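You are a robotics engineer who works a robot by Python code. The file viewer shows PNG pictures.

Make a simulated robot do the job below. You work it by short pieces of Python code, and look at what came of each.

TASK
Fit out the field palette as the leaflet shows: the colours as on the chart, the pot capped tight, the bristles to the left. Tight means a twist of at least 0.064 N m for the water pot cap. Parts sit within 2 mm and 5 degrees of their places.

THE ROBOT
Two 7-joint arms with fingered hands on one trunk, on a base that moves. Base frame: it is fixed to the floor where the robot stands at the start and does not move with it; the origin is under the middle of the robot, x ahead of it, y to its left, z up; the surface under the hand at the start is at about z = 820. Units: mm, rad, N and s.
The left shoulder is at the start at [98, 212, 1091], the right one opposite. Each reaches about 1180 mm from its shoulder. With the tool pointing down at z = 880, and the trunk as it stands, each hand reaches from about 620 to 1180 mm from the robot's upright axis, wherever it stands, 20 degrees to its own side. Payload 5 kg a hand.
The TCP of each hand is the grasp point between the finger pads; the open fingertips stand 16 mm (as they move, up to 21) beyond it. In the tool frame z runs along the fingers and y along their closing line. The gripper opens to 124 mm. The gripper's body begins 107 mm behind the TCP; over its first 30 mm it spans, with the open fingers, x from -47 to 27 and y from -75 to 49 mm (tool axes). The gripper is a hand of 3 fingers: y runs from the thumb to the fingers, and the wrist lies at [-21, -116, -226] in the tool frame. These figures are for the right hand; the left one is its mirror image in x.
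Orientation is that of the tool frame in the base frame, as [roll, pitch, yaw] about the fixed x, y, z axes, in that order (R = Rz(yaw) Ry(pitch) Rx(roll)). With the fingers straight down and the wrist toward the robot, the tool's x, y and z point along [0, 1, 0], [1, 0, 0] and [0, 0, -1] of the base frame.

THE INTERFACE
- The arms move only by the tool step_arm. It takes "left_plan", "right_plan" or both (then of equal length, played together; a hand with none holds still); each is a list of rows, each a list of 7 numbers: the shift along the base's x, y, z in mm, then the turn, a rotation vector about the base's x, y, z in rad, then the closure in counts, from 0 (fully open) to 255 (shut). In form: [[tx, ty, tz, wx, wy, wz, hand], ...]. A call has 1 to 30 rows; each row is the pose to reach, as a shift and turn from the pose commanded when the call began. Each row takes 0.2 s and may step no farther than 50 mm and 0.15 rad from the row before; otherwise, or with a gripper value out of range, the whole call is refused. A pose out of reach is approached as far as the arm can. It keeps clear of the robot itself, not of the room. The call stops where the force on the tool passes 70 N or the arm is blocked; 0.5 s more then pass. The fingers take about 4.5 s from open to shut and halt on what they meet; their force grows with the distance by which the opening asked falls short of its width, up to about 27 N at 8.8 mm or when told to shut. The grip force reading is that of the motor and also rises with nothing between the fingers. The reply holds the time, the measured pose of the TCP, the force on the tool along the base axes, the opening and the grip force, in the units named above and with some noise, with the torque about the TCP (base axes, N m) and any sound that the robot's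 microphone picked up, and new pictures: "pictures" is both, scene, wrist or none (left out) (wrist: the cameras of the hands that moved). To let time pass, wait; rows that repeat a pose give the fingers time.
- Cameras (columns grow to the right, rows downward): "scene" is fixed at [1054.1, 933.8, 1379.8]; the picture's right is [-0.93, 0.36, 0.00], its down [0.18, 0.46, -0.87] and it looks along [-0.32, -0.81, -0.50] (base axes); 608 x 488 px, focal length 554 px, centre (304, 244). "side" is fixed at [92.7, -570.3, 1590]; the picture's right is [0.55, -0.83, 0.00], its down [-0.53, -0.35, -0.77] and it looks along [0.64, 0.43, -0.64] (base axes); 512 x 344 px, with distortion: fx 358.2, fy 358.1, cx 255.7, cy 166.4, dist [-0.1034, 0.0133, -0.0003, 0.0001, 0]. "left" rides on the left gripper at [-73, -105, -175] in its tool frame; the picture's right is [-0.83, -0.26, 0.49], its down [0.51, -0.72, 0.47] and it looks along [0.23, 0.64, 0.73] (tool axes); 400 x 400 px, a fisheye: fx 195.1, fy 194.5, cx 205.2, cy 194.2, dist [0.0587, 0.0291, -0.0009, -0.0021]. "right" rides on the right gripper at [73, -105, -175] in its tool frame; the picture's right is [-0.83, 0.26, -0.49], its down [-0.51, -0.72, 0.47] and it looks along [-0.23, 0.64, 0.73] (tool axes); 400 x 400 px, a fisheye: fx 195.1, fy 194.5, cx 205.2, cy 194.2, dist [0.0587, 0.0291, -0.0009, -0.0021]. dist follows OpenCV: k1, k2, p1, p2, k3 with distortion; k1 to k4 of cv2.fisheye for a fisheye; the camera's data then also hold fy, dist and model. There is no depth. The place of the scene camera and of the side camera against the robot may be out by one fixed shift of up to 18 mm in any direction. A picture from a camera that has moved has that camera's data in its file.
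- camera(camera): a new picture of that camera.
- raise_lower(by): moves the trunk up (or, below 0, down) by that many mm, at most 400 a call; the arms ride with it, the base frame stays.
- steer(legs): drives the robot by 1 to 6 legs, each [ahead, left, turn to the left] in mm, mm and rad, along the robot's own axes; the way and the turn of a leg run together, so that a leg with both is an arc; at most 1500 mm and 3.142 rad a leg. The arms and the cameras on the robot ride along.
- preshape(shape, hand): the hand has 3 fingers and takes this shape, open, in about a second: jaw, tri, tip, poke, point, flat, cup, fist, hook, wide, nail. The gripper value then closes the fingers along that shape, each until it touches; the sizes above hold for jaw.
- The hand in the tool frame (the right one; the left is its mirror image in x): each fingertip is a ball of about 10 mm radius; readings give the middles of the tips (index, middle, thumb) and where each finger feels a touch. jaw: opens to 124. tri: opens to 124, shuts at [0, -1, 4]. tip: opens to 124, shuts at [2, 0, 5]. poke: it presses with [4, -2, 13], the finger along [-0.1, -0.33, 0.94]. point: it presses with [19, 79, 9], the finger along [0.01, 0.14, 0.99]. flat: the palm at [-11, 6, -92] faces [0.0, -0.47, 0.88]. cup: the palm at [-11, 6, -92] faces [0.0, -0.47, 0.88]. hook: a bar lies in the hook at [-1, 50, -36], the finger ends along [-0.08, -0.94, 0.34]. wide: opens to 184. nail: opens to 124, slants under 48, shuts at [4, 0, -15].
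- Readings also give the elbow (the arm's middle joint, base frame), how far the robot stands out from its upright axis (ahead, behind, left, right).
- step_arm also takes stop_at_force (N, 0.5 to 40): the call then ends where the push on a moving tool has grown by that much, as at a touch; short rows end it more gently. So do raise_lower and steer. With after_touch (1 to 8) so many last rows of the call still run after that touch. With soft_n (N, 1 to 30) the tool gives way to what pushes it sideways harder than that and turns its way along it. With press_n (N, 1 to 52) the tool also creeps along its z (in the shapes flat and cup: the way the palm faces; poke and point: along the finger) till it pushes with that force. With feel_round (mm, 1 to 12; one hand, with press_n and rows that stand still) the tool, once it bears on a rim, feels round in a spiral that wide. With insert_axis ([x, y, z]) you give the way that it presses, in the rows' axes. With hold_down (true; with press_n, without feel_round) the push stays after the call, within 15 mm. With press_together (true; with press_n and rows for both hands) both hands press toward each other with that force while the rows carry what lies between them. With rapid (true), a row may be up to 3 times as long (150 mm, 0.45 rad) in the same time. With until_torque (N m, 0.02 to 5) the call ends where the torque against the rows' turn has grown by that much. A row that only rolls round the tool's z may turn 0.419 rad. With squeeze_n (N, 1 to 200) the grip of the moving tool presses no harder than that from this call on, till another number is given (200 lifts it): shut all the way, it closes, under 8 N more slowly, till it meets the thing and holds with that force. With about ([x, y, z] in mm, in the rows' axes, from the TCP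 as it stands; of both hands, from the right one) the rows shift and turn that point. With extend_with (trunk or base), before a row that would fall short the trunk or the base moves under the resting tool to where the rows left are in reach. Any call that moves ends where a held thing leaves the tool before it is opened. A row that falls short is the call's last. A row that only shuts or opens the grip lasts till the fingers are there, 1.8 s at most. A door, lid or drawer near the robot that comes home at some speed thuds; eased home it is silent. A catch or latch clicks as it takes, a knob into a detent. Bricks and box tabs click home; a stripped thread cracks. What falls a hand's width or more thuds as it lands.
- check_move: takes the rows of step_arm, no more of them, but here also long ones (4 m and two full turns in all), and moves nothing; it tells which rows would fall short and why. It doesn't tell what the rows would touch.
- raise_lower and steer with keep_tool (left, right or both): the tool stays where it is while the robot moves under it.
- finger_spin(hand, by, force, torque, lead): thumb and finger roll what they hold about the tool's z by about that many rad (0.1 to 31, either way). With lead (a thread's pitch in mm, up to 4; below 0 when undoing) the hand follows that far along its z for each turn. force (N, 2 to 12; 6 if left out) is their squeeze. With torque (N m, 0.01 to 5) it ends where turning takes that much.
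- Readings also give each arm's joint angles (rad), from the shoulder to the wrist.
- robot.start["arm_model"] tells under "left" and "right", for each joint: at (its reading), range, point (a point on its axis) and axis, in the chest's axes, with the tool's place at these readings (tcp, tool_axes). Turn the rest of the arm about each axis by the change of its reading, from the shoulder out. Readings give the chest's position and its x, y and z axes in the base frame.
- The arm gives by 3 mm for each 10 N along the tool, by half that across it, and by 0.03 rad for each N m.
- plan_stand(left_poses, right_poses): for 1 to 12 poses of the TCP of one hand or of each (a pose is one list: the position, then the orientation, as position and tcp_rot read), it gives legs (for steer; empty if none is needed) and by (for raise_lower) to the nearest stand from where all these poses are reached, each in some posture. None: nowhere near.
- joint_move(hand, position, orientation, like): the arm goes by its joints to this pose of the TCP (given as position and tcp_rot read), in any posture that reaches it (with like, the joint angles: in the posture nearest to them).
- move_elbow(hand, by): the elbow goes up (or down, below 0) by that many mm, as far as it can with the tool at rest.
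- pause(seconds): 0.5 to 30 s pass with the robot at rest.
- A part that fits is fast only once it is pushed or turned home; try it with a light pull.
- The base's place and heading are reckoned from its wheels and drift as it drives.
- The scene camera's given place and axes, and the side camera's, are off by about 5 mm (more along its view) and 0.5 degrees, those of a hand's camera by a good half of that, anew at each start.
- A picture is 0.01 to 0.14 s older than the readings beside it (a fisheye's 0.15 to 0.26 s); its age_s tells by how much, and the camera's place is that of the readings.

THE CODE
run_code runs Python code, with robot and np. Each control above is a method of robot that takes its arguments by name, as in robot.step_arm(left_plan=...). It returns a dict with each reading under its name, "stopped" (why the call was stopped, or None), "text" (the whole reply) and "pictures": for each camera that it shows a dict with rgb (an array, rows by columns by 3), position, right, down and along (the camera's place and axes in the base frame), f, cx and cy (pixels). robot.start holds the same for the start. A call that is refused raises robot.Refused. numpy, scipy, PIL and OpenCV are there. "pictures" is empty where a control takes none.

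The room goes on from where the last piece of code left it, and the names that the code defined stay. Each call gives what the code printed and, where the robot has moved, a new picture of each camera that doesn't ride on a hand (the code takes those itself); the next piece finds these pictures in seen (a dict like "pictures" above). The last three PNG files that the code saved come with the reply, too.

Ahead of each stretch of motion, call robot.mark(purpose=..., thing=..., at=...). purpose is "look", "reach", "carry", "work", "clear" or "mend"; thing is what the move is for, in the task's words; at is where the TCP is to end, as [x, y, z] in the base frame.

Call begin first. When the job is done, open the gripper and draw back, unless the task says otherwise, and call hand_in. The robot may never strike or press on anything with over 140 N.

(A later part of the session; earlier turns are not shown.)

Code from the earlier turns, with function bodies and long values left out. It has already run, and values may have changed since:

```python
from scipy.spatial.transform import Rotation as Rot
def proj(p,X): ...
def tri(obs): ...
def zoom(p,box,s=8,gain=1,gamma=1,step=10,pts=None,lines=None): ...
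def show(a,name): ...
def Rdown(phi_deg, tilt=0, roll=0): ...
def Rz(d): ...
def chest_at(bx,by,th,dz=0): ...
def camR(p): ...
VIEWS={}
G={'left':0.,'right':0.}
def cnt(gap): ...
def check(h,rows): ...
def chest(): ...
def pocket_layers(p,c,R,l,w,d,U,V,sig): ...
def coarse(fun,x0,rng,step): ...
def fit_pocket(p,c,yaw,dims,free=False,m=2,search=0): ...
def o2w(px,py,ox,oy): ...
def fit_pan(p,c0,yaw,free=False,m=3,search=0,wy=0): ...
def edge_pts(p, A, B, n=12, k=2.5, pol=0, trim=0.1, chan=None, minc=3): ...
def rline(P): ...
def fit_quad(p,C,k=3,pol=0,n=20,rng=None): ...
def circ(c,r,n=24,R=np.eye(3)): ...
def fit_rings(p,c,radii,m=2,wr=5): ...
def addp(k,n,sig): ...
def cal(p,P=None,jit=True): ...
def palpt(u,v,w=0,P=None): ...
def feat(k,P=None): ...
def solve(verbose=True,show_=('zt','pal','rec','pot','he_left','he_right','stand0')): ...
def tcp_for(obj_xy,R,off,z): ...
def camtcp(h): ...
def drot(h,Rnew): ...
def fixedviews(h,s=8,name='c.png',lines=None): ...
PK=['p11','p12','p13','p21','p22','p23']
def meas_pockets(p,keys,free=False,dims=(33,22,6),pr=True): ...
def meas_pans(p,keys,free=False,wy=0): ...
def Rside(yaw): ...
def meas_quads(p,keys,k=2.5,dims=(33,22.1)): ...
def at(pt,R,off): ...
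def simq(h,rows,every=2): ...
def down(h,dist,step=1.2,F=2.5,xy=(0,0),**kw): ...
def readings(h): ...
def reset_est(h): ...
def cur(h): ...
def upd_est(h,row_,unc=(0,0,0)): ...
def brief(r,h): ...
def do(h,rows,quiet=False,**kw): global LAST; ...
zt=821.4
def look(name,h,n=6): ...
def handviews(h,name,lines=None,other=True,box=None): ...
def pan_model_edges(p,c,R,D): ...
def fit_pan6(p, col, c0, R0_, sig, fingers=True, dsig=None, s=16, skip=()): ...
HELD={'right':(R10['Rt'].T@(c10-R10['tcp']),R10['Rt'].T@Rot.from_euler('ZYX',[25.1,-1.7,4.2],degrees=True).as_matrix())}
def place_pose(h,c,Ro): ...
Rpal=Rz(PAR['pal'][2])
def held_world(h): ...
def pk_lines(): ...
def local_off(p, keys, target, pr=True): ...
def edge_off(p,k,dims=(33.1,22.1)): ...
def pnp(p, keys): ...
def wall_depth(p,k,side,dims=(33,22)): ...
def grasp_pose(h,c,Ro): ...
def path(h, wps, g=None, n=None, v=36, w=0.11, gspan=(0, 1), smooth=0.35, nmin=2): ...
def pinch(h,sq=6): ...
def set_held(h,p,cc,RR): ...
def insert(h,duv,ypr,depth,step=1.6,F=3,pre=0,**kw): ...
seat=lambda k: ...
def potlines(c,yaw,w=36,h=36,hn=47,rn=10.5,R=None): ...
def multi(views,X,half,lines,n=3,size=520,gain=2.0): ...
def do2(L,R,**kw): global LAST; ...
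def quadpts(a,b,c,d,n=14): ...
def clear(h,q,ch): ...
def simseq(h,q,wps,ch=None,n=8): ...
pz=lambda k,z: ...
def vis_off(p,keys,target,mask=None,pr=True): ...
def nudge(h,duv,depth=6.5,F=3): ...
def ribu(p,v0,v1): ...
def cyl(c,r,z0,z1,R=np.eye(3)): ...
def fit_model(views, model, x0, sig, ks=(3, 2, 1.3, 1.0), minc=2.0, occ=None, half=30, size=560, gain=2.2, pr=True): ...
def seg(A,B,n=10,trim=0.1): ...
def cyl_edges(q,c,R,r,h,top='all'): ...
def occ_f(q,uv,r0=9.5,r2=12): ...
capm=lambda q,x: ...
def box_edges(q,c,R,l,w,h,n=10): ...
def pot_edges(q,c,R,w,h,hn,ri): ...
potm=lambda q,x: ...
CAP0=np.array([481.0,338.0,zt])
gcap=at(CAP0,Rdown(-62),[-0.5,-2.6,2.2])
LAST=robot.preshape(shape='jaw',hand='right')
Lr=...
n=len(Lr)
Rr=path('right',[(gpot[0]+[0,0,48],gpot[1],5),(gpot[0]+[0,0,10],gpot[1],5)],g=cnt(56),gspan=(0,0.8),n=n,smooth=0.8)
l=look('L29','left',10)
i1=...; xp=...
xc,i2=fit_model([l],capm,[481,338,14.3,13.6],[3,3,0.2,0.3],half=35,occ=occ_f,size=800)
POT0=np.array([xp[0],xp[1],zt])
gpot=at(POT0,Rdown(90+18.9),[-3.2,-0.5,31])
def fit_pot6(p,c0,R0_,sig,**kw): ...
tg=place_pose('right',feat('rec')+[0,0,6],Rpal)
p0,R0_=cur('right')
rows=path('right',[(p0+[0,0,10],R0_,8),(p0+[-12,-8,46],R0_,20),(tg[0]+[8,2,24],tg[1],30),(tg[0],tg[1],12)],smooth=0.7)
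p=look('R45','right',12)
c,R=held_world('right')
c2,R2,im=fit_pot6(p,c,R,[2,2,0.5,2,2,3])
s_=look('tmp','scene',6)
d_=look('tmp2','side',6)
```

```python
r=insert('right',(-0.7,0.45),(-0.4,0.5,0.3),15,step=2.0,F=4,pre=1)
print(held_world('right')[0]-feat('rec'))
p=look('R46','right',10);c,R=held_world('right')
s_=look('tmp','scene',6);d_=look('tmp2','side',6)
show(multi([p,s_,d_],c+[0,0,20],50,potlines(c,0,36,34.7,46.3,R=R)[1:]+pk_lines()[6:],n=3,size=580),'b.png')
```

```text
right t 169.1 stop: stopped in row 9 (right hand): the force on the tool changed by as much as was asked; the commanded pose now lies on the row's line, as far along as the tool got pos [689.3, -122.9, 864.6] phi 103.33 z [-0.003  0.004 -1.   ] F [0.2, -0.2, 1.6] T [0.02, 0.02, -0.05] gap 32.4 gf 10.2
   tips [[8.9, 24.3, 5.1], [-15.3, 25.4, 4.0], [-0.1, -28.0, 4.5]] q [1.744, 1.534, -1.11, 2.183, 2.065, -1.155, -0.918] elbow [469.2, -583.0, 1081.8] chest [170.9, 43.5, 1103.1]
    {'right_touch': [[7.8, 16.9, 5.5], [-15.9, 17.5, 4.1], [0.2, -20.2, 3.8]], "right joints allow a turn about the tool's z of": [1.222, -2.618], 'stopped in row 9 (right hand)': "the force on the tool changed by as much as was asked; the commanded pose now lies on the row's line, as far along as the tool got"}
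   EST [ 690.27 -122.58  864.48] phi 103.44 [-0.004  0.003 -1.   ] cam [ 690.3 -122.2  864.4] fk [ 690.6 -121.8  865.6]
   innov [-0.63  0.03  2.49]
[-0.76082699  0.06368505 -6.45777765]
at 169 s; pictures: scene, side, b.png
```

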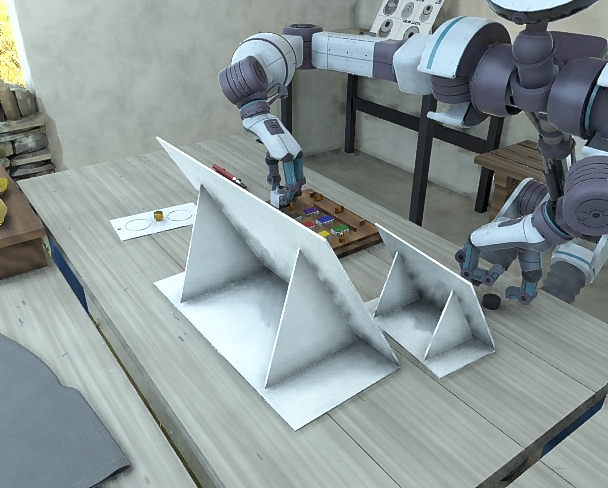

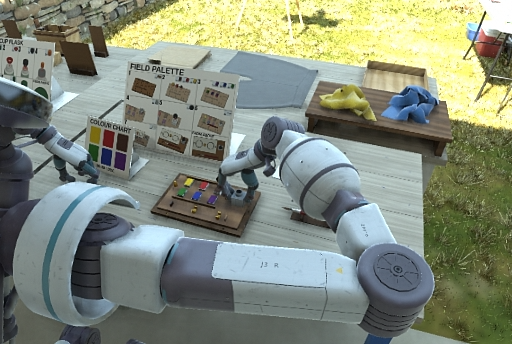

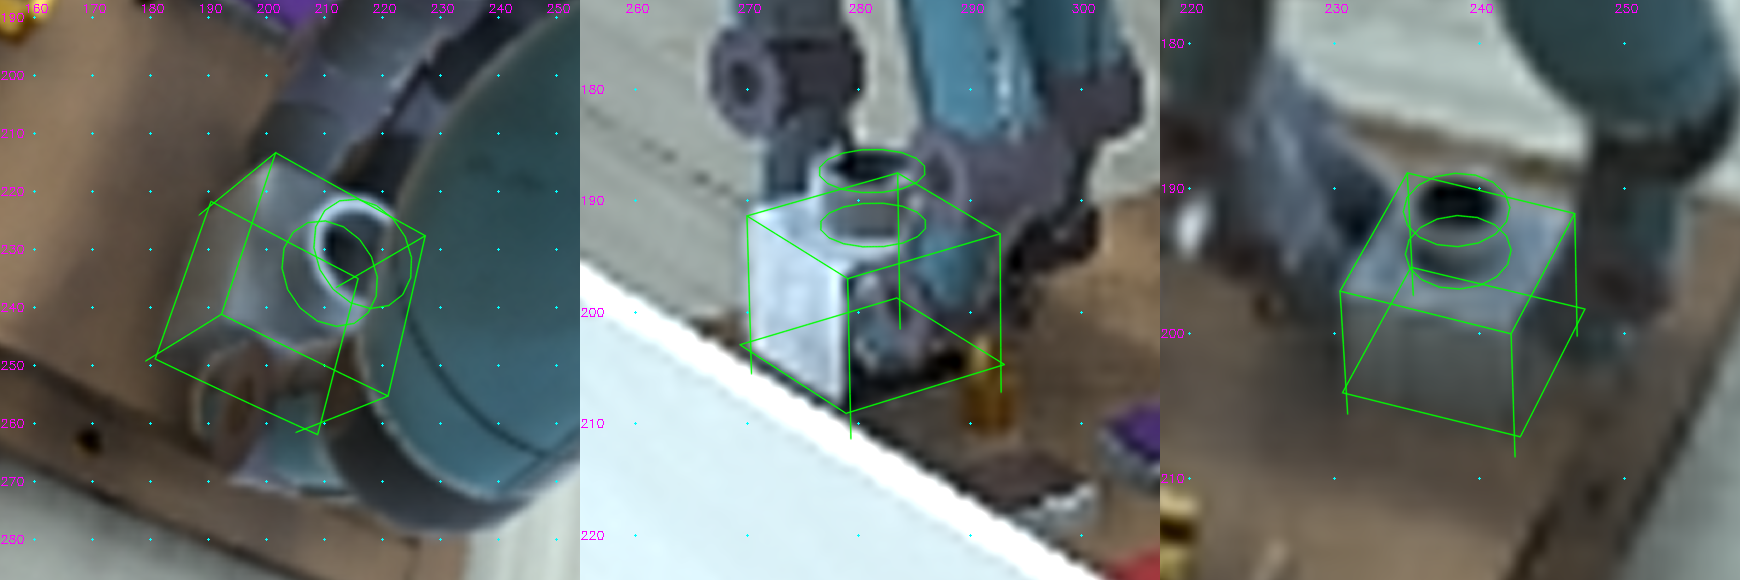

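```python
bc=np.array([770,-330,845.])
for k in ['R0','R2','R3','R4','R5','R25','R26','R27','R28','R31','R42','R43','R45','R46']:
    q=cal(VIEWS[k]);print(k,q['position'].round(0),proj(q,bc).round(0),np.linalg.norm(q['position']-bc).round(0))
s_=look('sc5','scene',10);d_=look('sd5','side',10)
show(multi([VIEWS[k] for k in('R0','R31','R43','R45','R46','R42')],bc,95,None,size=560,gain=1.7),'a.png')
show(multi([VIEWS[k] for k in('sc5','sd','sd2','sd5','sc','R2')],bc,95,None,size=560),'b.png')
```

```text
R0 [ 537. -258. 1284.] [168. 222.] 502.0
R2 [ 885. -204. 1046.] [-180.  135.] 264.0
R3 [ 675. -108. 1080.] [ 40. 506.] 337.0
R4 [599. -87. 971.] [ -4. 571.] 322.0
R5 [630. -82. 912.] [  5. 573.] 293.0
R25 [ 531. -476. 1000.] [306. 232.] 321.0
R26 [ 653. -162. 1022.] [122. 534.] 271.0
R27 [ 675. -153. 1029.] [126. 533.] 273.0
R28 [ 674. -151. 1026.] [127. 536.] 272.0
R31 [ 785. -186. 1100.] [-11. 375.] 294.0
R42 [ 785. -186. 1100.] [-11. 375.] 294.0
R43 [ 790. -167. 1039.] [-57. 408.] 254.0
R45 [ 645. -242. 1052.] [151. 442.] 258.0
R46 [ 645. -242. 1039.] [158. 451.] 248.0
at 169 s; pictures: a.png, b.png
```

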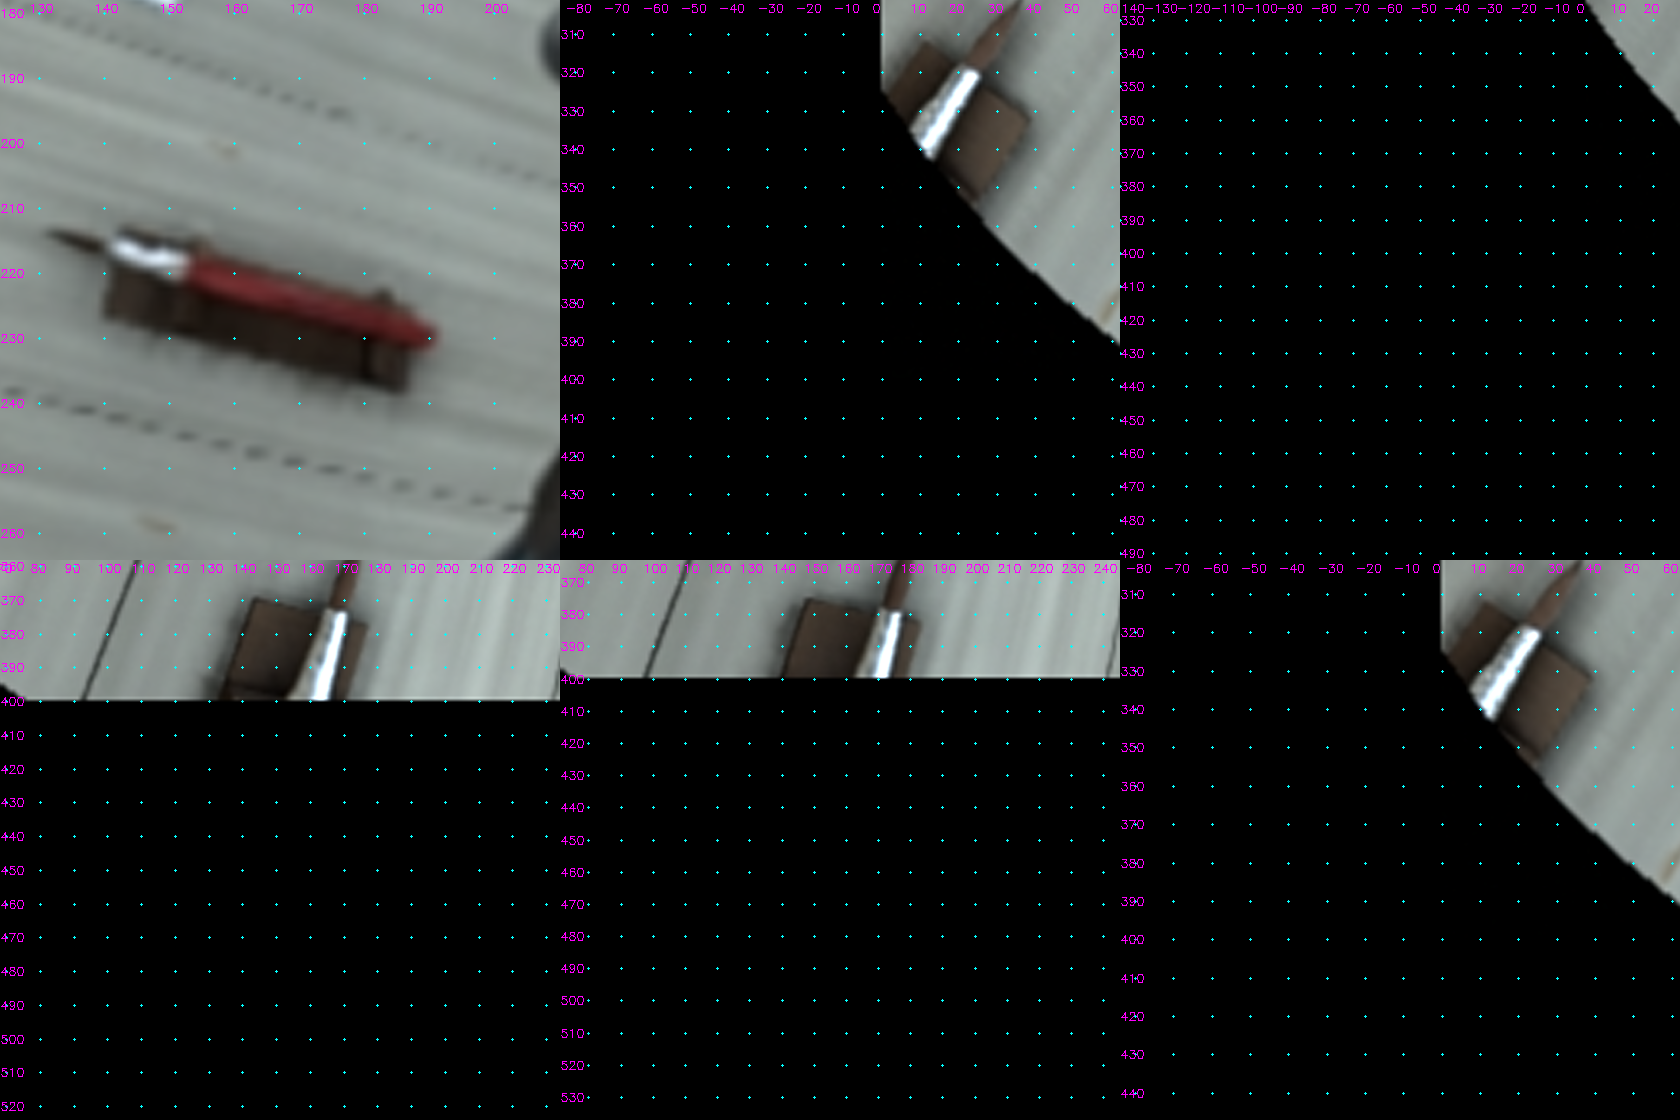

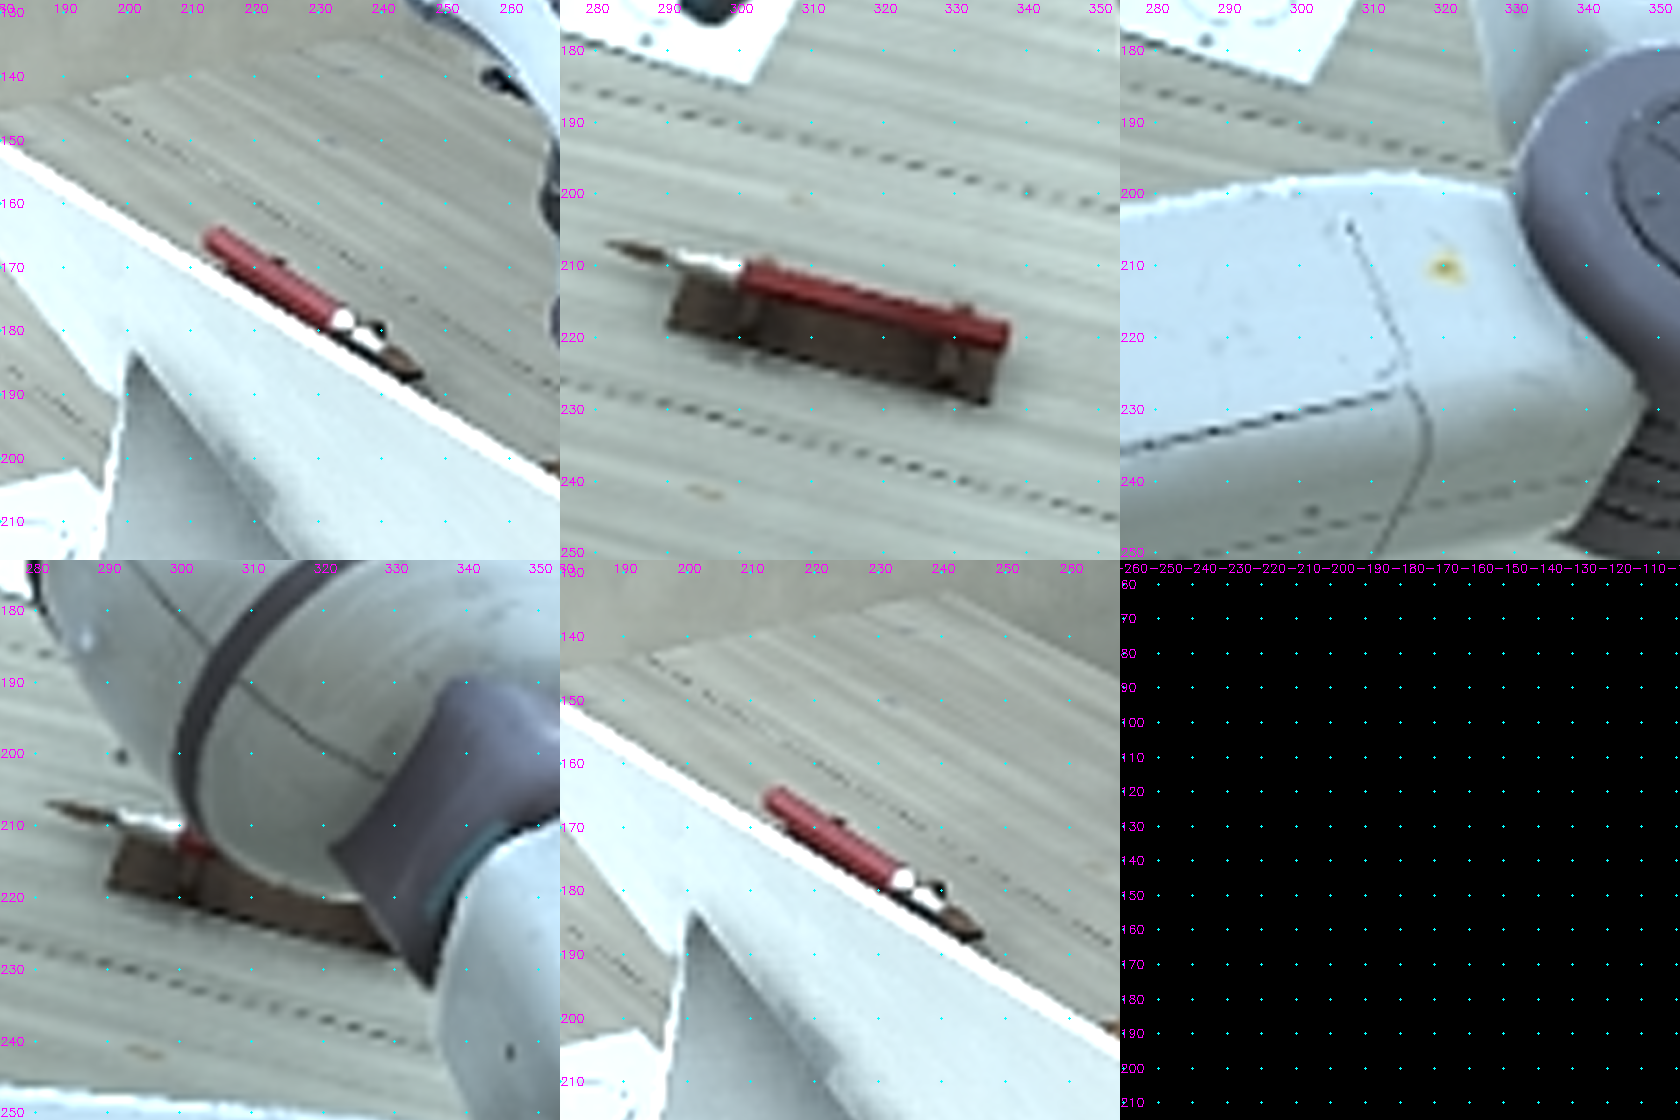

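```python
V_=lambda k:cal(VIEWS[k])
tipB,e=tri([(V_('sd'),(281.5,206.8)),(V_('R0'),(131.2,213.8)),(V_('sc5'),(246.8,187.5))]);print(tipB,e)
endB,e=tri([(V_('sd'),(337.4,220.1)),(V_('R0'),(191.2,229.9)),(V_('sc5'),(213.8,165.6))]);print(endB,e)
ferB,e=tri([(V_('sd'),(300.2,211.1)),(V_('R0'),(152.7,219.1)),(V_('sc5'),(233.7,178.3))]);print(ferB,e)
d=tipB-endB;print(np.linalg.norm(d),np.degrees(np.arctan2(d[1],d[0]))-90,np.linalg.norm(ferB-endB))
show(np.hstack([multi([VIEWS[k] for k in('R25','R24')],bc,95,[[tipB,endB]],n=2,size=800,gain=1.9)]),'a.png')
cl=palpt(-76,-50,15)
show(multi([VIEWS[k] for k in('R3','R4','R5','L26','L21','R45')],cl,85,None,size=580,gain=2.0),'b.png')
```

```text
[ 741.85367304 -238.88619997  839.36541223] [array([-0.1,  0.5]), array([-0.5, -0. ]), array([-0.8, -0.5])]
[ 782.42990017 -395.85486243  841.18912463] [array([ 0.1, -0. ]), array([-0.5,  0.3]), array([-0.4, -0.3])]
[ 756.74382666 -292.6084824   842.09794325] [array([ 0.2, -0.2]), array([-0.1,  0.2]), array([0.1, 0.1])]
162.1385738522426 14.493626192036231 106.39744035081404
at 169 s; pictures: a.png, b.png
```

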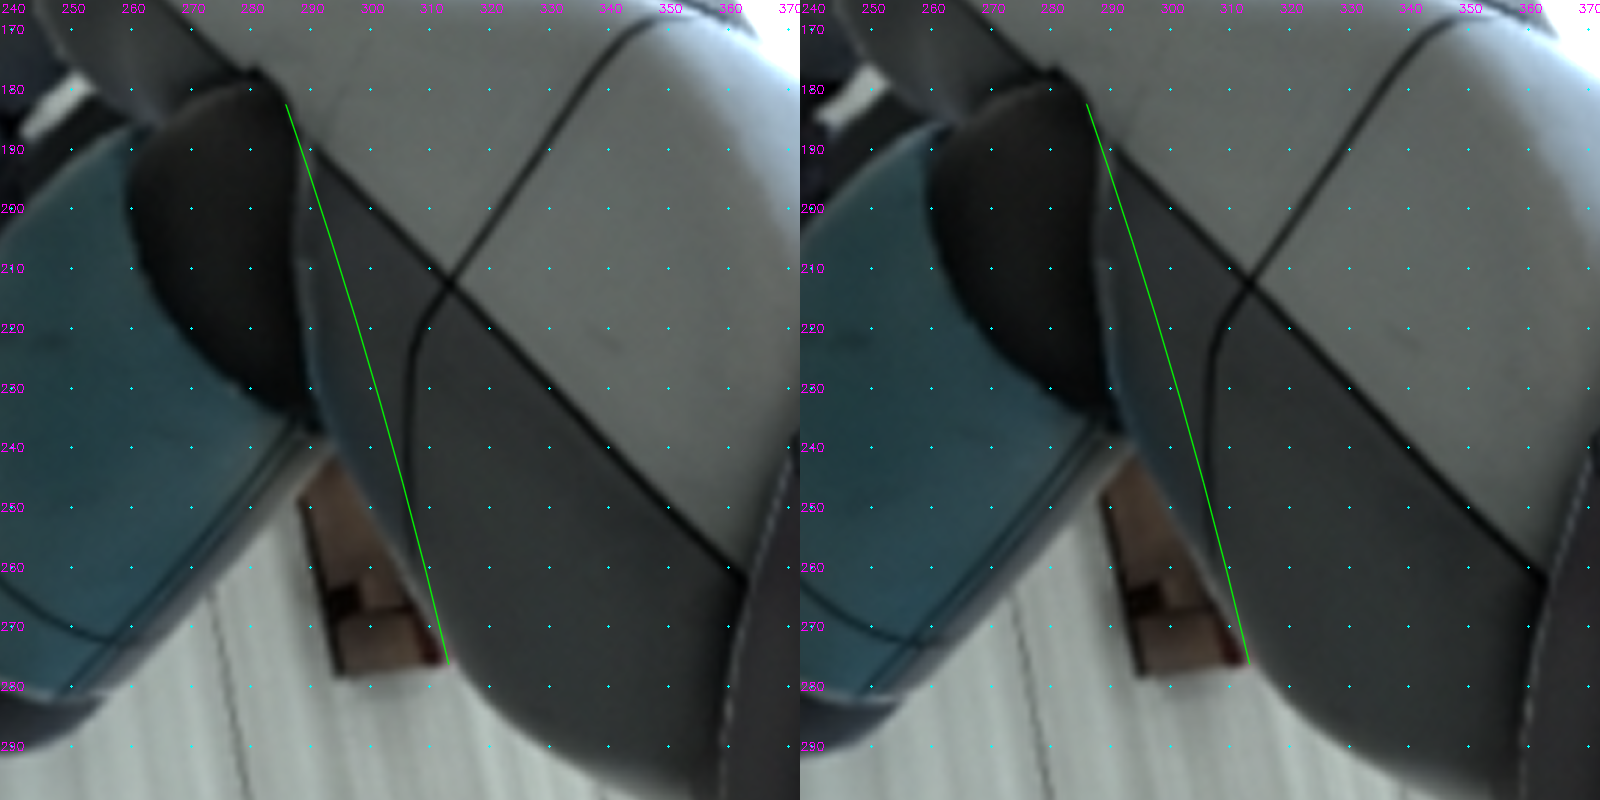

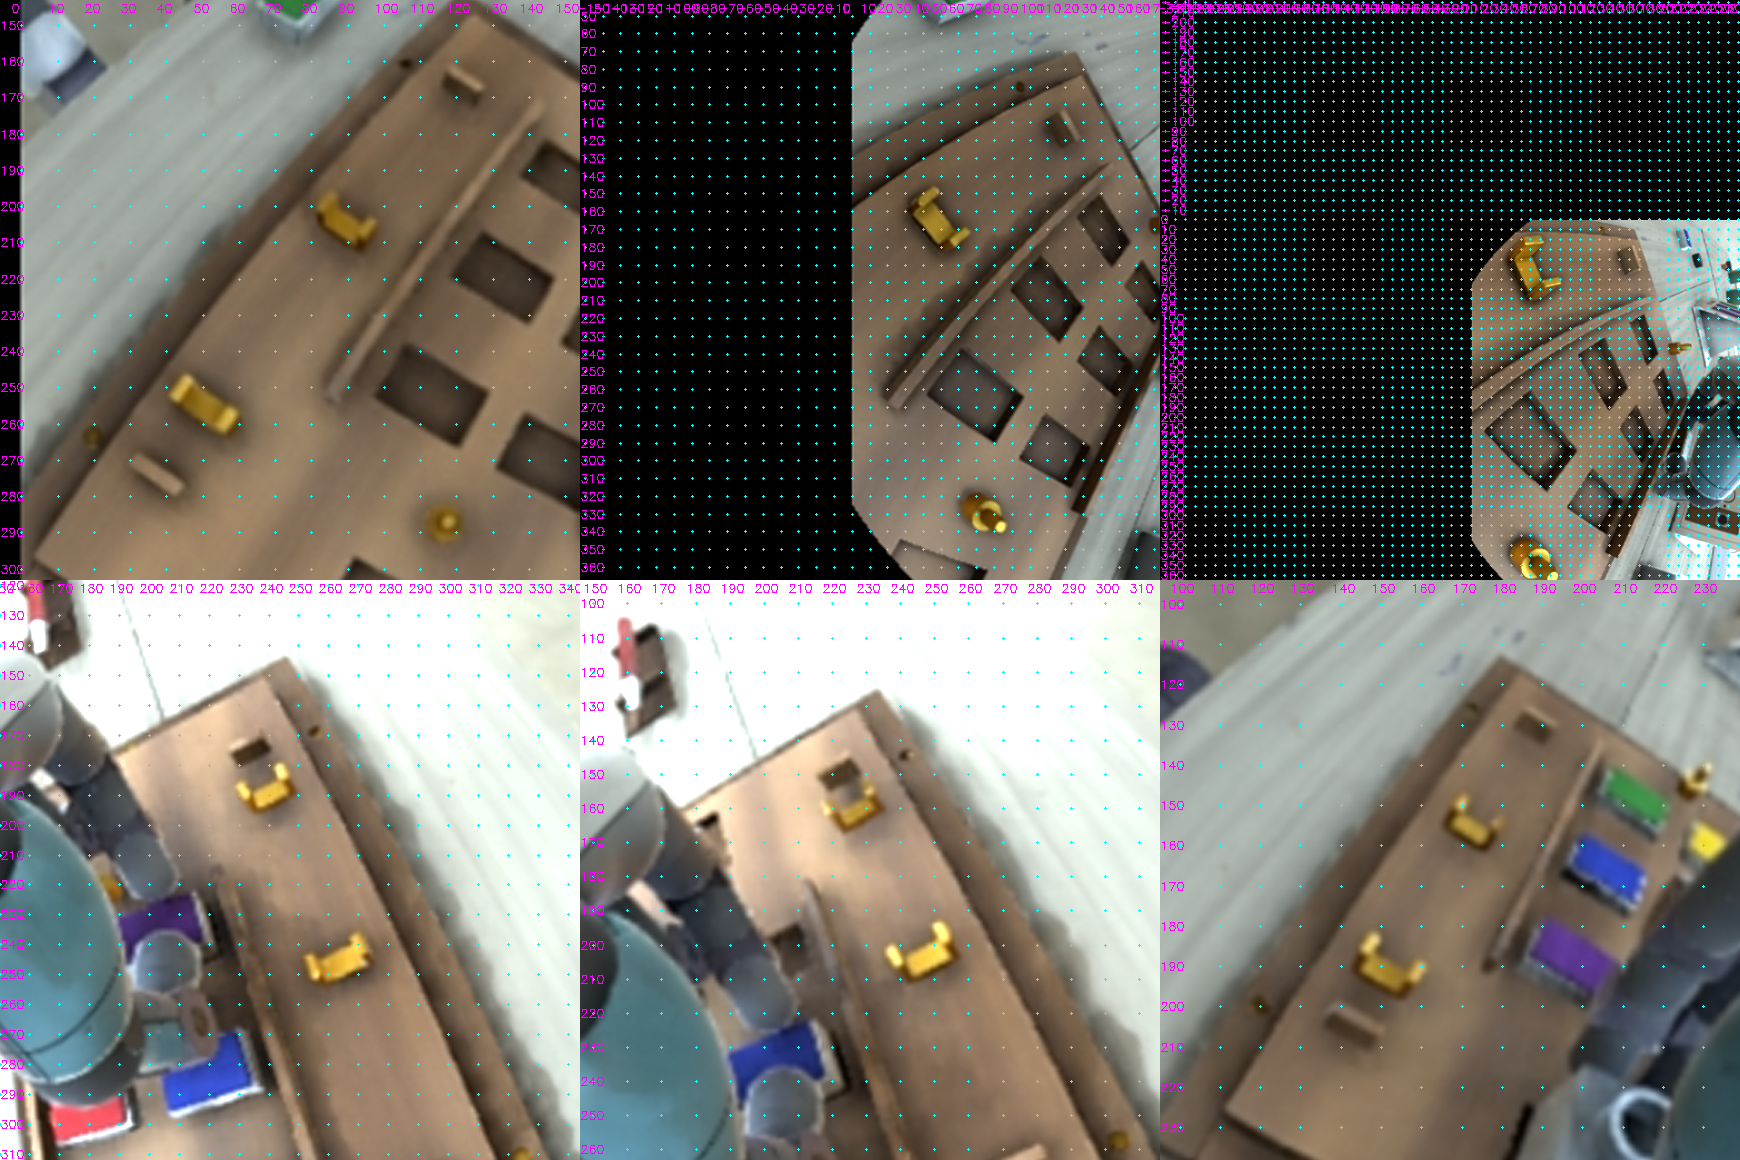

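```python
BG=endB+Rpal@[0,60,0];BG[2]=845;CG=palpt(-76,-52,22);print(BG,CG)
q=np.array(LAST['right_joint angles']);hd=np.array([np.cos(.341),np.sin(.341),0])
for back in(140,190):
    print('back',back)
    park=BG+hd*back+[0,0,75]
    q1=simseq('right',q,[('up',(cur('right')[0]+[0,0,55],Rdown(103))),('mid',((800,-230,930),Rdown(65))),('park',(park,Rdown(14.5)))])
    ch=chest_at(92.3-back*hd[0],17.3-back*hd[1],0.341)
    simseq('right',q1,[('brush',(BG,Rdown(14.5))),('up',(BG+[0,0,50],Rdown(14.5))),('m',((640,-200,905),Rdown(14.5))),('over',(CG+[0,0,35],Rdown(14.5))),('clip',(CG,Rdown(14.5))),('up',(CG+[0,0,70],Rdown(14.5))),('knobup',((958,-171,910),Rdown(14.5))),('knob',((958,-171,845),Rdown(14.5))),('up',((940,-160,920),Rdown(20))),('over',(palpt(0,0,80),Rdown(110))),('on',(palpt(0,0,33),Rdown(110)))],ch=ch)
```

```text
[ 767.41191182 -337.76475978  845.        ] [603.20566279 -70.8416769  861.79634076]
back 140
up [ 1.81  1.53 -1.05  2.18  2.11 -1.25 -0.85] 0.0 [ 469. -579. 1089.] {'chart': (309, 'pip'), 'leaf': (177, 'pip'), 'table': (111, 'kn')} (65, 85)
mid [ 1.8   1.67 -1.05  2.01  1.94 -1.08 -0.49] 0.0 [ 413. -602. 1113.] {'chart': (323, 'pip'), 'leaf': (186, 'pip'), 'table': (160, 'kn')} (33, 102)
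park [ 1.77  1.62 -1.04  1.96  1.33 -1.08  0.51] 0.0 [ 432. -595. 1105.] {'chart': (461, 'pip'), 'leaf': (218, 'pip'), 'table': (159, 'kn')} (-45, 97)
brush [ 1.8   1.08 -1.1   1.83  1.13 -1.15  0.49] 0.0 [ 304. -643. 1007.] {'chart': (528, 'cam'), 'leaf': (333, 'pip'), 'table': (84, 'kn')} (-42, 98)
up [ 1.87  1.07 -1.08  1.83  1.18 -1.22  0.48] 0.0 [ 311. -642. 1023.] {'chart': (529, 'cam'), 'leaf': (334, 'pip'), 'table': (90, 'kn')} (-38, 100)
m [ 1.88  1.02 -1.1   2.22  1.05 -1.42  0.88] 0.0 [ 331. -628. 1019.] {'chart': (420, 'kn'), 'leaf': (258, 'pip'), 'table': (133, 'elbow')} (-65, 85)
over [ 1.91  0.75 -1.17  2.27  0.94 -1.6   1.13] 0.0 [ 422. -540. 1000.] {'chart': (293, 'kn'), 'leaf': (202, 'pip'), 'table': (114, 'elbow')} (-74, 77)
clip [ 1.86  0.76 -1.21  2.28  0.87 -1.56  1.13] 0.0 [ 414. -543.  982.] {'chart': (291, 'kn'), 'leaf': (186, 'pip'), 'table': (96, 'elbow')} (-76, 75)
up [ 1.96  0.74 -1.14  2.26  1.   -1.64  1.12] 0.0 [ 429. -536. 1018.] {'chart': (292, 'kn'), 'leaf': (190, 'pip'), 'table': (100, 'elbow')} (-72, 79)
knobup [ 2.02  0.53 -1.14  1.23  1.06 -1.23  0.4 ] 0.0 [ 486. -449. 1030.] {'chart': (307, 'kn'), 'leaf': (137, 'pip'), 'table': (130, 'elbow')} (-31, 103)
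knob [ 1.95  0.53 -1.16  1.23  1.03 -1.16  0.41] 0.0 [ 480. -452.  999.] {'chart': (397, 'cam'), 'leaf': (163, 'cam'), 'table': (84, 'kn')} (-35, 101)
up [ 2.02  0.55 -1.13  1.28  1.12 -1.24  0.33] 0.0 [ 482. -457. 1031.] {'chart': (397, 'cam'), 'leaf': (167, 'cam'), 'table': (93, 'kn')} (-24, 104)
over [ 1.9   0.5  -1.03  1.64  1.81 -1.53 -0.8 ] 0.0 [ 483. -437.  982.] {'chart': (191, 'pip'), 'leaf': (77, 'pip'), 'table': (96, 'elbow')} (80, 71)
on [ 1.85  0.51 -1.06  1.65  1.77 -1.49 -0.83] 0.0 [ 474. -441.  958.] {'chart': (189, 'pip'), 'leaf': (169, 'pip'), 'table': (72, 'elbow')} (80, 71)
back 190
up [ 1.81  1.53 -1.05  2.18  2.11 -1.25 -0.85] 0.0 [ 469. -579. 1089.] {'chart': (309, 'pip'), 'leaf': (177, 'pip'), 'table': (111, 'kn')} (65, 85)
mid [ 1.8   1.67 -1.05  2.01  1.94 -1.08 -0.49] 0.0 [ 413. -602. 1113.] {'chart': (323, 'pip'), 'leaf': (186, 'pip'), 'table': (160, 'kn')} (33, 102)
park [ 1.8   1.5  -1.04  1.85  1.3  -1.13  0.48] 0.0 [ 479. -574. 1084.] {'chart': (461, 'pip'), 'leaf': (216, 'pip'), 'table': (159, 'kn')} (-42, 99)
brush [ 1.84  0.97 -1.12  1.7   1.12 -1.15  0.45] 0.0 [ 297. -631. 1002.] {'chart': (528, 'cam'), 'leaf': (333, 'pip'), 'table': (84, 'kn')} (-38, 100)
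up [ 1.9   0.97 -1.1   1.7   1.16 -1.22  0.44] 0.0 [ 304. -630. 1019.] {'chart': (529, 'cam'), 'leaf': (334, 'pip'), 'table': (90, 'kn')} (-35, 101)
m [ 1.9   0.93 -1.12  2.1   1.04 -1.41  0.84] 0.0 [ 317. -619. 1015.] {'chart': (420, 'kn'), 'leaf': (258, 'pip'), 'table': (129, 'elbow')} (-63, 87)
over [ 1.93  0.69 -1.19  2.15  0.92 -1.56  1.07] 0.0 [ 393. -534. 1001.] {'chart': (293, 'kn'), 'leaf': (202, 'pip'), 'table': (115, 'elbow')} (-73, 79)
clip [ 1.89  0.7  -1.22  2.15  0.87 -1.52  1.08] 0.0 [ 386. -537.  984.] {'chart': (291, 'kn'), 'leaf': (186, 'pip'), 'table': (98, 'elbow')} (-75, 77)
up [ 1.98  0.68 -1.16  2.14  0.98 -1.6   1.07] 0.0 [ 399. -530. 1019.] {'chart': (292, 'kn'), 'leaf': (190, 'pip'), 'table': (102, 'elbow')} (-70, 81)
knobup [ 2.06  0.41 -1.15  1.01  1.08 -1.19  0.3 ] 0.0 [ 463. -413. 1043.] {'chart': (307, 'kn'), 'leaf': (137, 'pip'), 'table': (133, 'elbow')} (-24, 104)
knob [ 1.99  0.41 -1.17  1.01  1.05 -1.11  0.31] 0.0 [ 458. -415. 1011.] {'chart': (397, 'cam'), 'leaf': (163, 'cam'), 'table': (84, 'kn')} (-28, 103)
up [ 2.06  0.43 -1.14  1.07  1.13 -1.2   0.23] 0.0 [ 459. -424. 1043.] {'chart': (397, 'cam'), 'leaf': (167, 'cam'), 'table': (93, 'kn')} (-17, 106)
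over [ 1.93  0.41 -1.03  1.48  1.78 -1.56 -0.88] 0.0 [ 453. -416.  987.] {'chart': (191, 'pip'), 'leaf': (77, 'pip'), 'table': (101, 'elbow')} (86, 64)
on [ 1.87  0.42 -1.05  1.48  1.75 -1.52 -0.91] 0.0 [ 445. -420.  963.] {'chart': (189, 'pip'), 'leaf': (169, 'pip'), 'table': (77, 'elbow')} (85, 65)
at 169 s; pictures: none, as the robot has not moved
```

```python
BACK=130;park=BG+hd*BACK+[0,0,70]
CAP0=np.array([xc[0],xc[1],zt]);gcap=at(CAP0,Rdown(-62),[-0.5,-2.6,2.0])
robot.mark(purpose='clear',thing='water pot',at=[float(v) for v in park])
Lr=path('left',[(gcap[0]+[0,0,8],gcap[1],5),(gcap[0],gcap[1],5)])
r=do2(Lr,[[0,0,0.8,0,0,0,cnt(42)]]*len(Lr))
if not r['stopped'] and r['right_finger_gap']>37 and abs(r['left_wrist_force'][2])<2:
    robot.mark(purpose='reach',thing='water pot cap',at=[float(v) for v in gcap[0]])
    p0,R0_=cur('right')
    Rr=path('right',[(p0+[0,0,50],R0_,20),((795,-215,925),Rdown(62)),(park,Rdown(14.5))],smooth=0.7,w=0.125)
    Lr=[[0,0,0,0,0,0,255.]]*len(Rr)
    print(len(Rr),check('right',Rr))
    r=do2(Lr,Rr,squeeze_n=7.5)
    l=look('L30','left',10)
    xc2,i2=fit_model([l],capm,[xc[0],xc[1],14.25,13.55],[3,3,0.05,0.05],half=35,occ=occ_f,size=800)
    set_held('left',l,np.array([xc2[0],xc2[1],zt]),np.eye(3));print(HELD['left'][0])
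    show(i2[0],'a.png')
    s_=look('sc6','scene',8);d_=look('sd6','side',8)
    PR=feat('rec')-[0.4,0,6.2]
    show(multi([s_,d_],PR+[0,0,20],50,potlines(PR,14.5,36,34.7,46.3)[1:],n=2,size=650),'b.png')
```

```text
left t 170.4 stop: None pos [482.2, 336.3, 824.5] phi -62.10 z [-0.     0.001 -1.   ] F [0.1, 0.5, 0.6] T [-0.01, 0.01, 0.01] gap 39.4 gf 0.0
   tips [[-5.0, 29.9, -13.6], [13.6, -4.8, -57.7], [-3.0, -30.7, -15.6]] q [2.082, 1.319, -1.56, 2.426, 1.716, -0.92, -0.407] elbow [102.4, 729.3, 1075.0] chest [171.0, 43.5, 1103.1]
    {"left joints allow a turn about the tool's z of": [3.316, -0.175], "right joints allow a turn about the tool's z of": [1.222, -2.618]}
   EST [482.42 336.35 823.6 ] phi -62.08 [-0.  0. -1.] cam [480.7 335.5 823.9] fk [481.8 337.2 825.4]
   innov [-1.29 -0.57  0.81]
right t 170.4 stop: None pos [689.4, -122.9, 864.9] phi 103.33 z [-0.003  0.002 -1.   ] F [0.5, 1.3, -0.5] T [0.04, 0.03, 0.04] gap 41.0 gf 0.0
   tips [[9.1, 29.9, 5.0], [-15.9, 29.8, 4.8], [0.7, -31.9, 3.9]] q [1.745, 1.534, -1.11, 2.183, 2.065, -1.157, -0.916] elbow [469.2, -583.0, 1081.8] chest [171.0, 43.5, 1103.1]
    {"left joints allow a turn about the tool's z of": [3.316, -0.175], "right joints allow a turn about the tool's z of": [1.222, -2.618]}
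   EST [ 690.18 -122.58  865.03] phi 103.41 [-0.003  0.003 -1.   ] cam [ 690.3 -122.2  864.7] fk [ 690.4 -122.1  865.9]
   innov [-0.41  0.02 -0.5 ]
16 every row is in reach
left t 174.0 stop: None pos [482.6, 336.3, 824.7] phi -62.10 z [-0.     0.001 -1.   ] F [1.0, 0.4, 1.0] T [0.0, -0.02, -0.01] gap 21.7 gf 7.0
   tips [[-5.0, 20.1, -13.7], [13.0, -1.6, -71.8], [-3.4, -24.2, -15.5]] q [2.084, 1.319, -1.559, 2.426, 1.717, -0.922, -0.407] elbow [105.8, 725.9, 1072.5] chest [171.3, 43.5, 1102.2]
    {'left_touch': [[1.0, 12.8, -6.0], None, [0.3, -16.1, -5.4]], "left joints allow a turn about the tool's z of": [3.316, -0.175], "right joints allow a turn about the tool's z of": [1.396, -3.316]}
   EST [482.3  336.26 823.76] phi -62.12 [-0.  0. -1.] cam [481.1 335.6 824. ] fk [482.  337.5 826.4]
   innov [-0.58 -0.42  0.74]
right t 174.0 stop: None pos [890.9, -293.5, 915.0] phi 14.45 z [-0.002  0.011 -1.   ] F [-0.4, 0.3, -0.1] T [0.01, 0.01, 0.05] gap 41.0 gf 0.0
   tips [[9.1, 29.9, 5.0], [-15.9, 29.8, 4.8], [0.7, -31.9, 3.9]] q [1.716, 1.649, -1.005, 1.981, 1.349, -1.049, 0.513] elbow [424.2, -599.5, 1109.7] chest [171.3, 43.5, 1102.2]
    {'left_touch': [[1.0, 12.8, -6.0], None, [0.3, -16.1, -5.4]], "left joints allow a turn about the tool's z of": [3.316, -0.175], "right joints allow a turn about the tool's z of": [1.396, -3.316]}
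   EST [ 890.2  -294.03  915.03] phi 14.41 [-0.003  0.011 -1.   ] cam [ 890.8 -293.4  915.1] fk [ 890.3 -294.1  917.3]
   innov [0.92 0.84 0.06]
[480.92 338.45  14.24  13.55] {'L30:far': (13, 0.02), 'L30:near': (4, -0.21), 'L30:bot': (7, 0.14)}
[-0.19354513 -2.58244398  2.36240749]
at 174 s; pictures: scene, side, a.png, b.png
```

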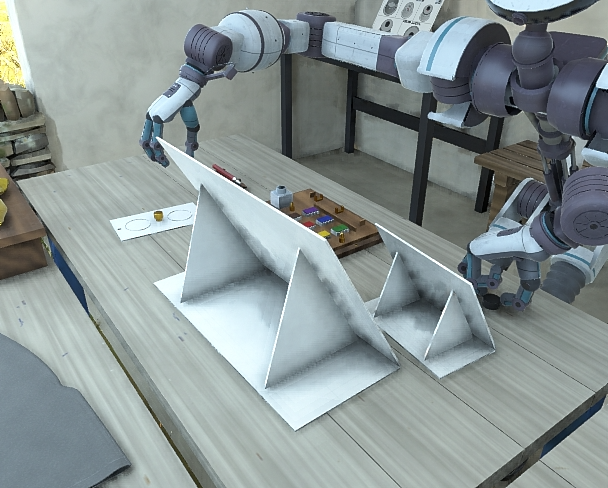

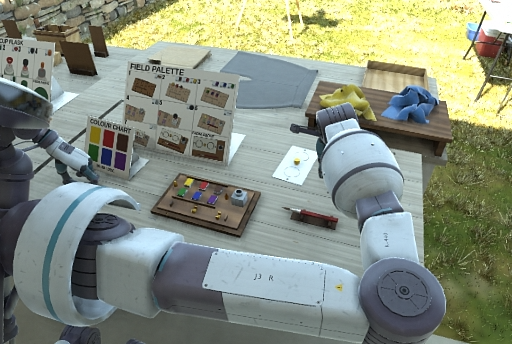

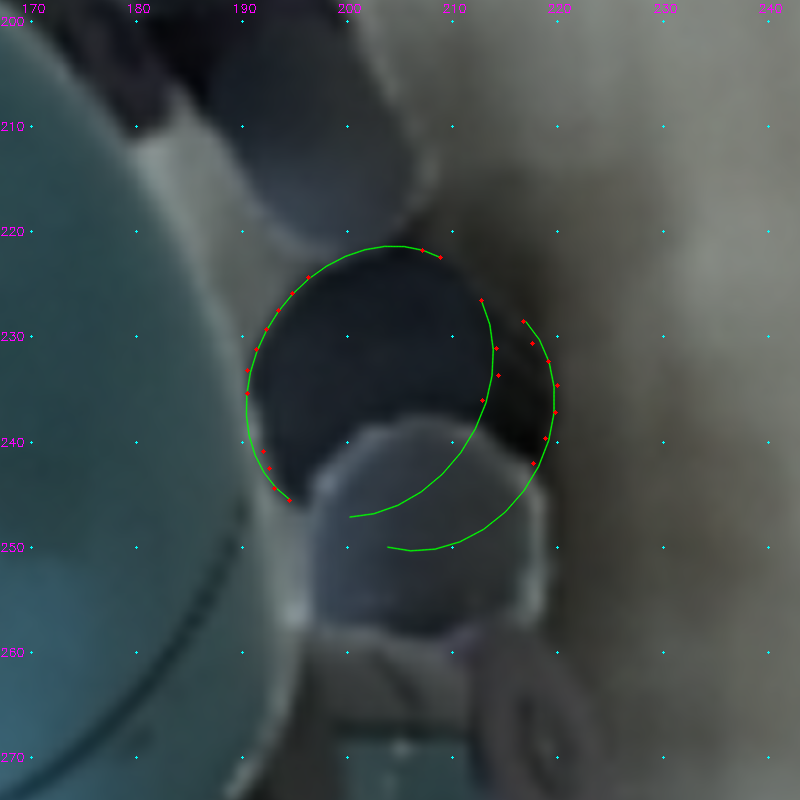

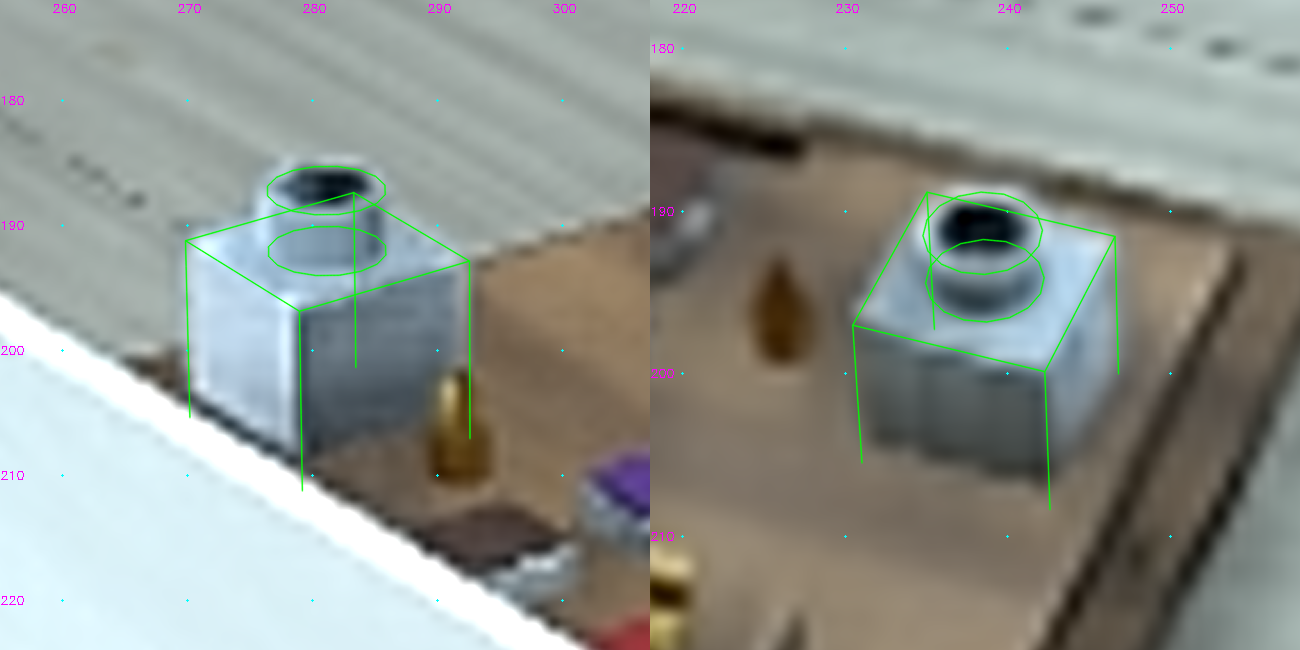

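```python
NECK=PR+[-0.5,0,46.3];print(NECK)
o=HELD['left'][0];tg=at(NECK+[0,0,9],Rdown(40),o)
p0,R0_=cur('left')
wps=[(p0+[0,0,12],R0_,7),(p0+[6,-12,66],Rdown(-58),24),((580,130,930),Rdown(-28),40),((672,-60,930),Rdown(18),38),(tg[0]+[0,0,20],tg[1],26),(tg[0],tg[1],11)]
simseq('left',np.array(LAST['left_joint angles']),[(str(i),w[:2]) for i,w in enumerate(wps)])
robot.mark(purpose='carry',thing='water pot cap',at=[float(v) for v in tg[0]-[0,0,16]])
rows=path('left',wps,smooth=0.7,w=0.13)
c_=check('left',rows);print(len(rows),c_)
if len(rows)<=30 and 'every' in c_:
    r=do('left',rows)
    l=look('L31','left',12);c,R=held_world('left');print(c)
    def fit_cap6(p,c0,R0_,sig,**kw):
        pose=lambda x:(lambda R:(c0+R0_@(x[:3]+[0,0,8])-R@[0,0,8],R))(R0_@Rot.from_rotvec(np.radians([x[3],x[4],0])).as_matrix())
        x,im=fit_model(p if isinstance(p,list) else [p],lambda q,x:cyl_edges(q,*pose(x),14.25,13.55),np.zeros(5),sig,ks=(2,1.3,1),occ=occ_f,half=40,size=800,**kw);return (*pose(x),im)
    Rc0=cur('left')[1]@np.diag([1,-1,-1.])
    c2,R2,im=fit_cap6(l,c,Rc0,[1.5,1.5,0.4,2,8])
    show(np.hstack([im[0],multi([l],c,45,potlines(PR,14.5,36,34.7,46.3)[1:],n=1,size=800,gain=2.4)]),'a.png')
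    s_=look('tmp','scene',8);d_=look('tmp2','side',8)
    show(np.vstack([multi([s_,d_],c,45,L,n=2,size=600) for L in(None,cyl(c2,14.25,0,13.55,R2))]),'b.png')
```

```text
[ 694.29604514 -122.52243349  879.89634076]
0 [ 2.1   1.32 -1.55  2.43  1.73 -0.93 -0.4 ] 0.0 [ 104.  729. 1077.] {'chart': (72, 'pip'), 'leaf': (213, 'pip'), 'table': (67, 'kn')} (17, 106)
1 [ 2.18  1.3  -1.49  2.45  1.77 -0.99 -0.24] 0.0 [ 115.  729. 1092.] {'chart': (78, 'pip'), 'leaf': (216, 'pip'), 'table': (81, 'kn')} (10, 107)
2 [ 2.3   0.67 -1.48  2.45  1.19 -1.24  1.03] 0.0 [ 394.  636. 1133.] {'chart': (80, 'pip'), 'leaf': (199, 'pip'), 'table': (134, 'kn')} (-81, 70)
3 [ 2.36 -0.02 -1.54  2.02  1.13 -1.79  1.95] 0.0 [ 572.  367. 1168.] {'chart': (138, 'kn'), 'leaf': (158, 'pip'), 'table': (169, 'kn')} (-83, 68)
4 [ 2.32 -0.24 -1.56  1.75  1.2  -1.97  2.25] 0.0 [ 589.  264. 1150.] {'chart': (129, 'elbow'), 'leaf': (158, 'pip'), 'table': (150, 'kn')} (-62, 87)
5 [ 2.3  -0.24 -1.59  1.75  1.18 -1.95  2.26] 0.0 [ 590.  264. 1139.] {'chart': (119, 'elbow'), 'leaf': (155, 'pip'), 'table': (130, 'kn')} (-62, 87)
22 every row is in reach
left t 178.9 stop: None pos [697.8, -119.8, 890.6] phi 40.18 z [-0.003 -0.004 -1.   ] F [-0.1, 0.1, -0.2] T [-0.02, -0.02, 0.01] gap 21.6 gf 7.9
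   tips [[-5.0, 20.1, -13.7], [13.0, -1.6, -71.8], [-3.4, -24.2, -15.5]] q [2.374, -0.239, -1.628, 1.754, 1.25, -1.883, 2.29] elbow [586.8, 263.4, 1169.1] chest [169.9, 44.6, 1102.9]
    {'left_touch': [[0.9, 13.2, -6.0], None, [1.1, -15.4, -6.1]], "left joints allow a turn about the tool's z of": [4.363, -0.873]}
   EST [ 696.43 -120.48  891.2 ] phi 40.08 [-0.002 -0.001 -1.   ] cam [ 696.3 -120.1  891.5] fk [ 696.2 -120.4  892.7]
   innov [ 0.91  0.75 -0.19]
[ 694.5748444  -122.29609998  888.84414888]
[ 0.69  0.2  -0.16 -0.38  0.79] {'L31:far': (13, 0.19), 'L31:near': (3, 0.01), 'L31:bot': (4, 0.1)}
at 179 s; pictures: scene, side, a.png, b.png
```

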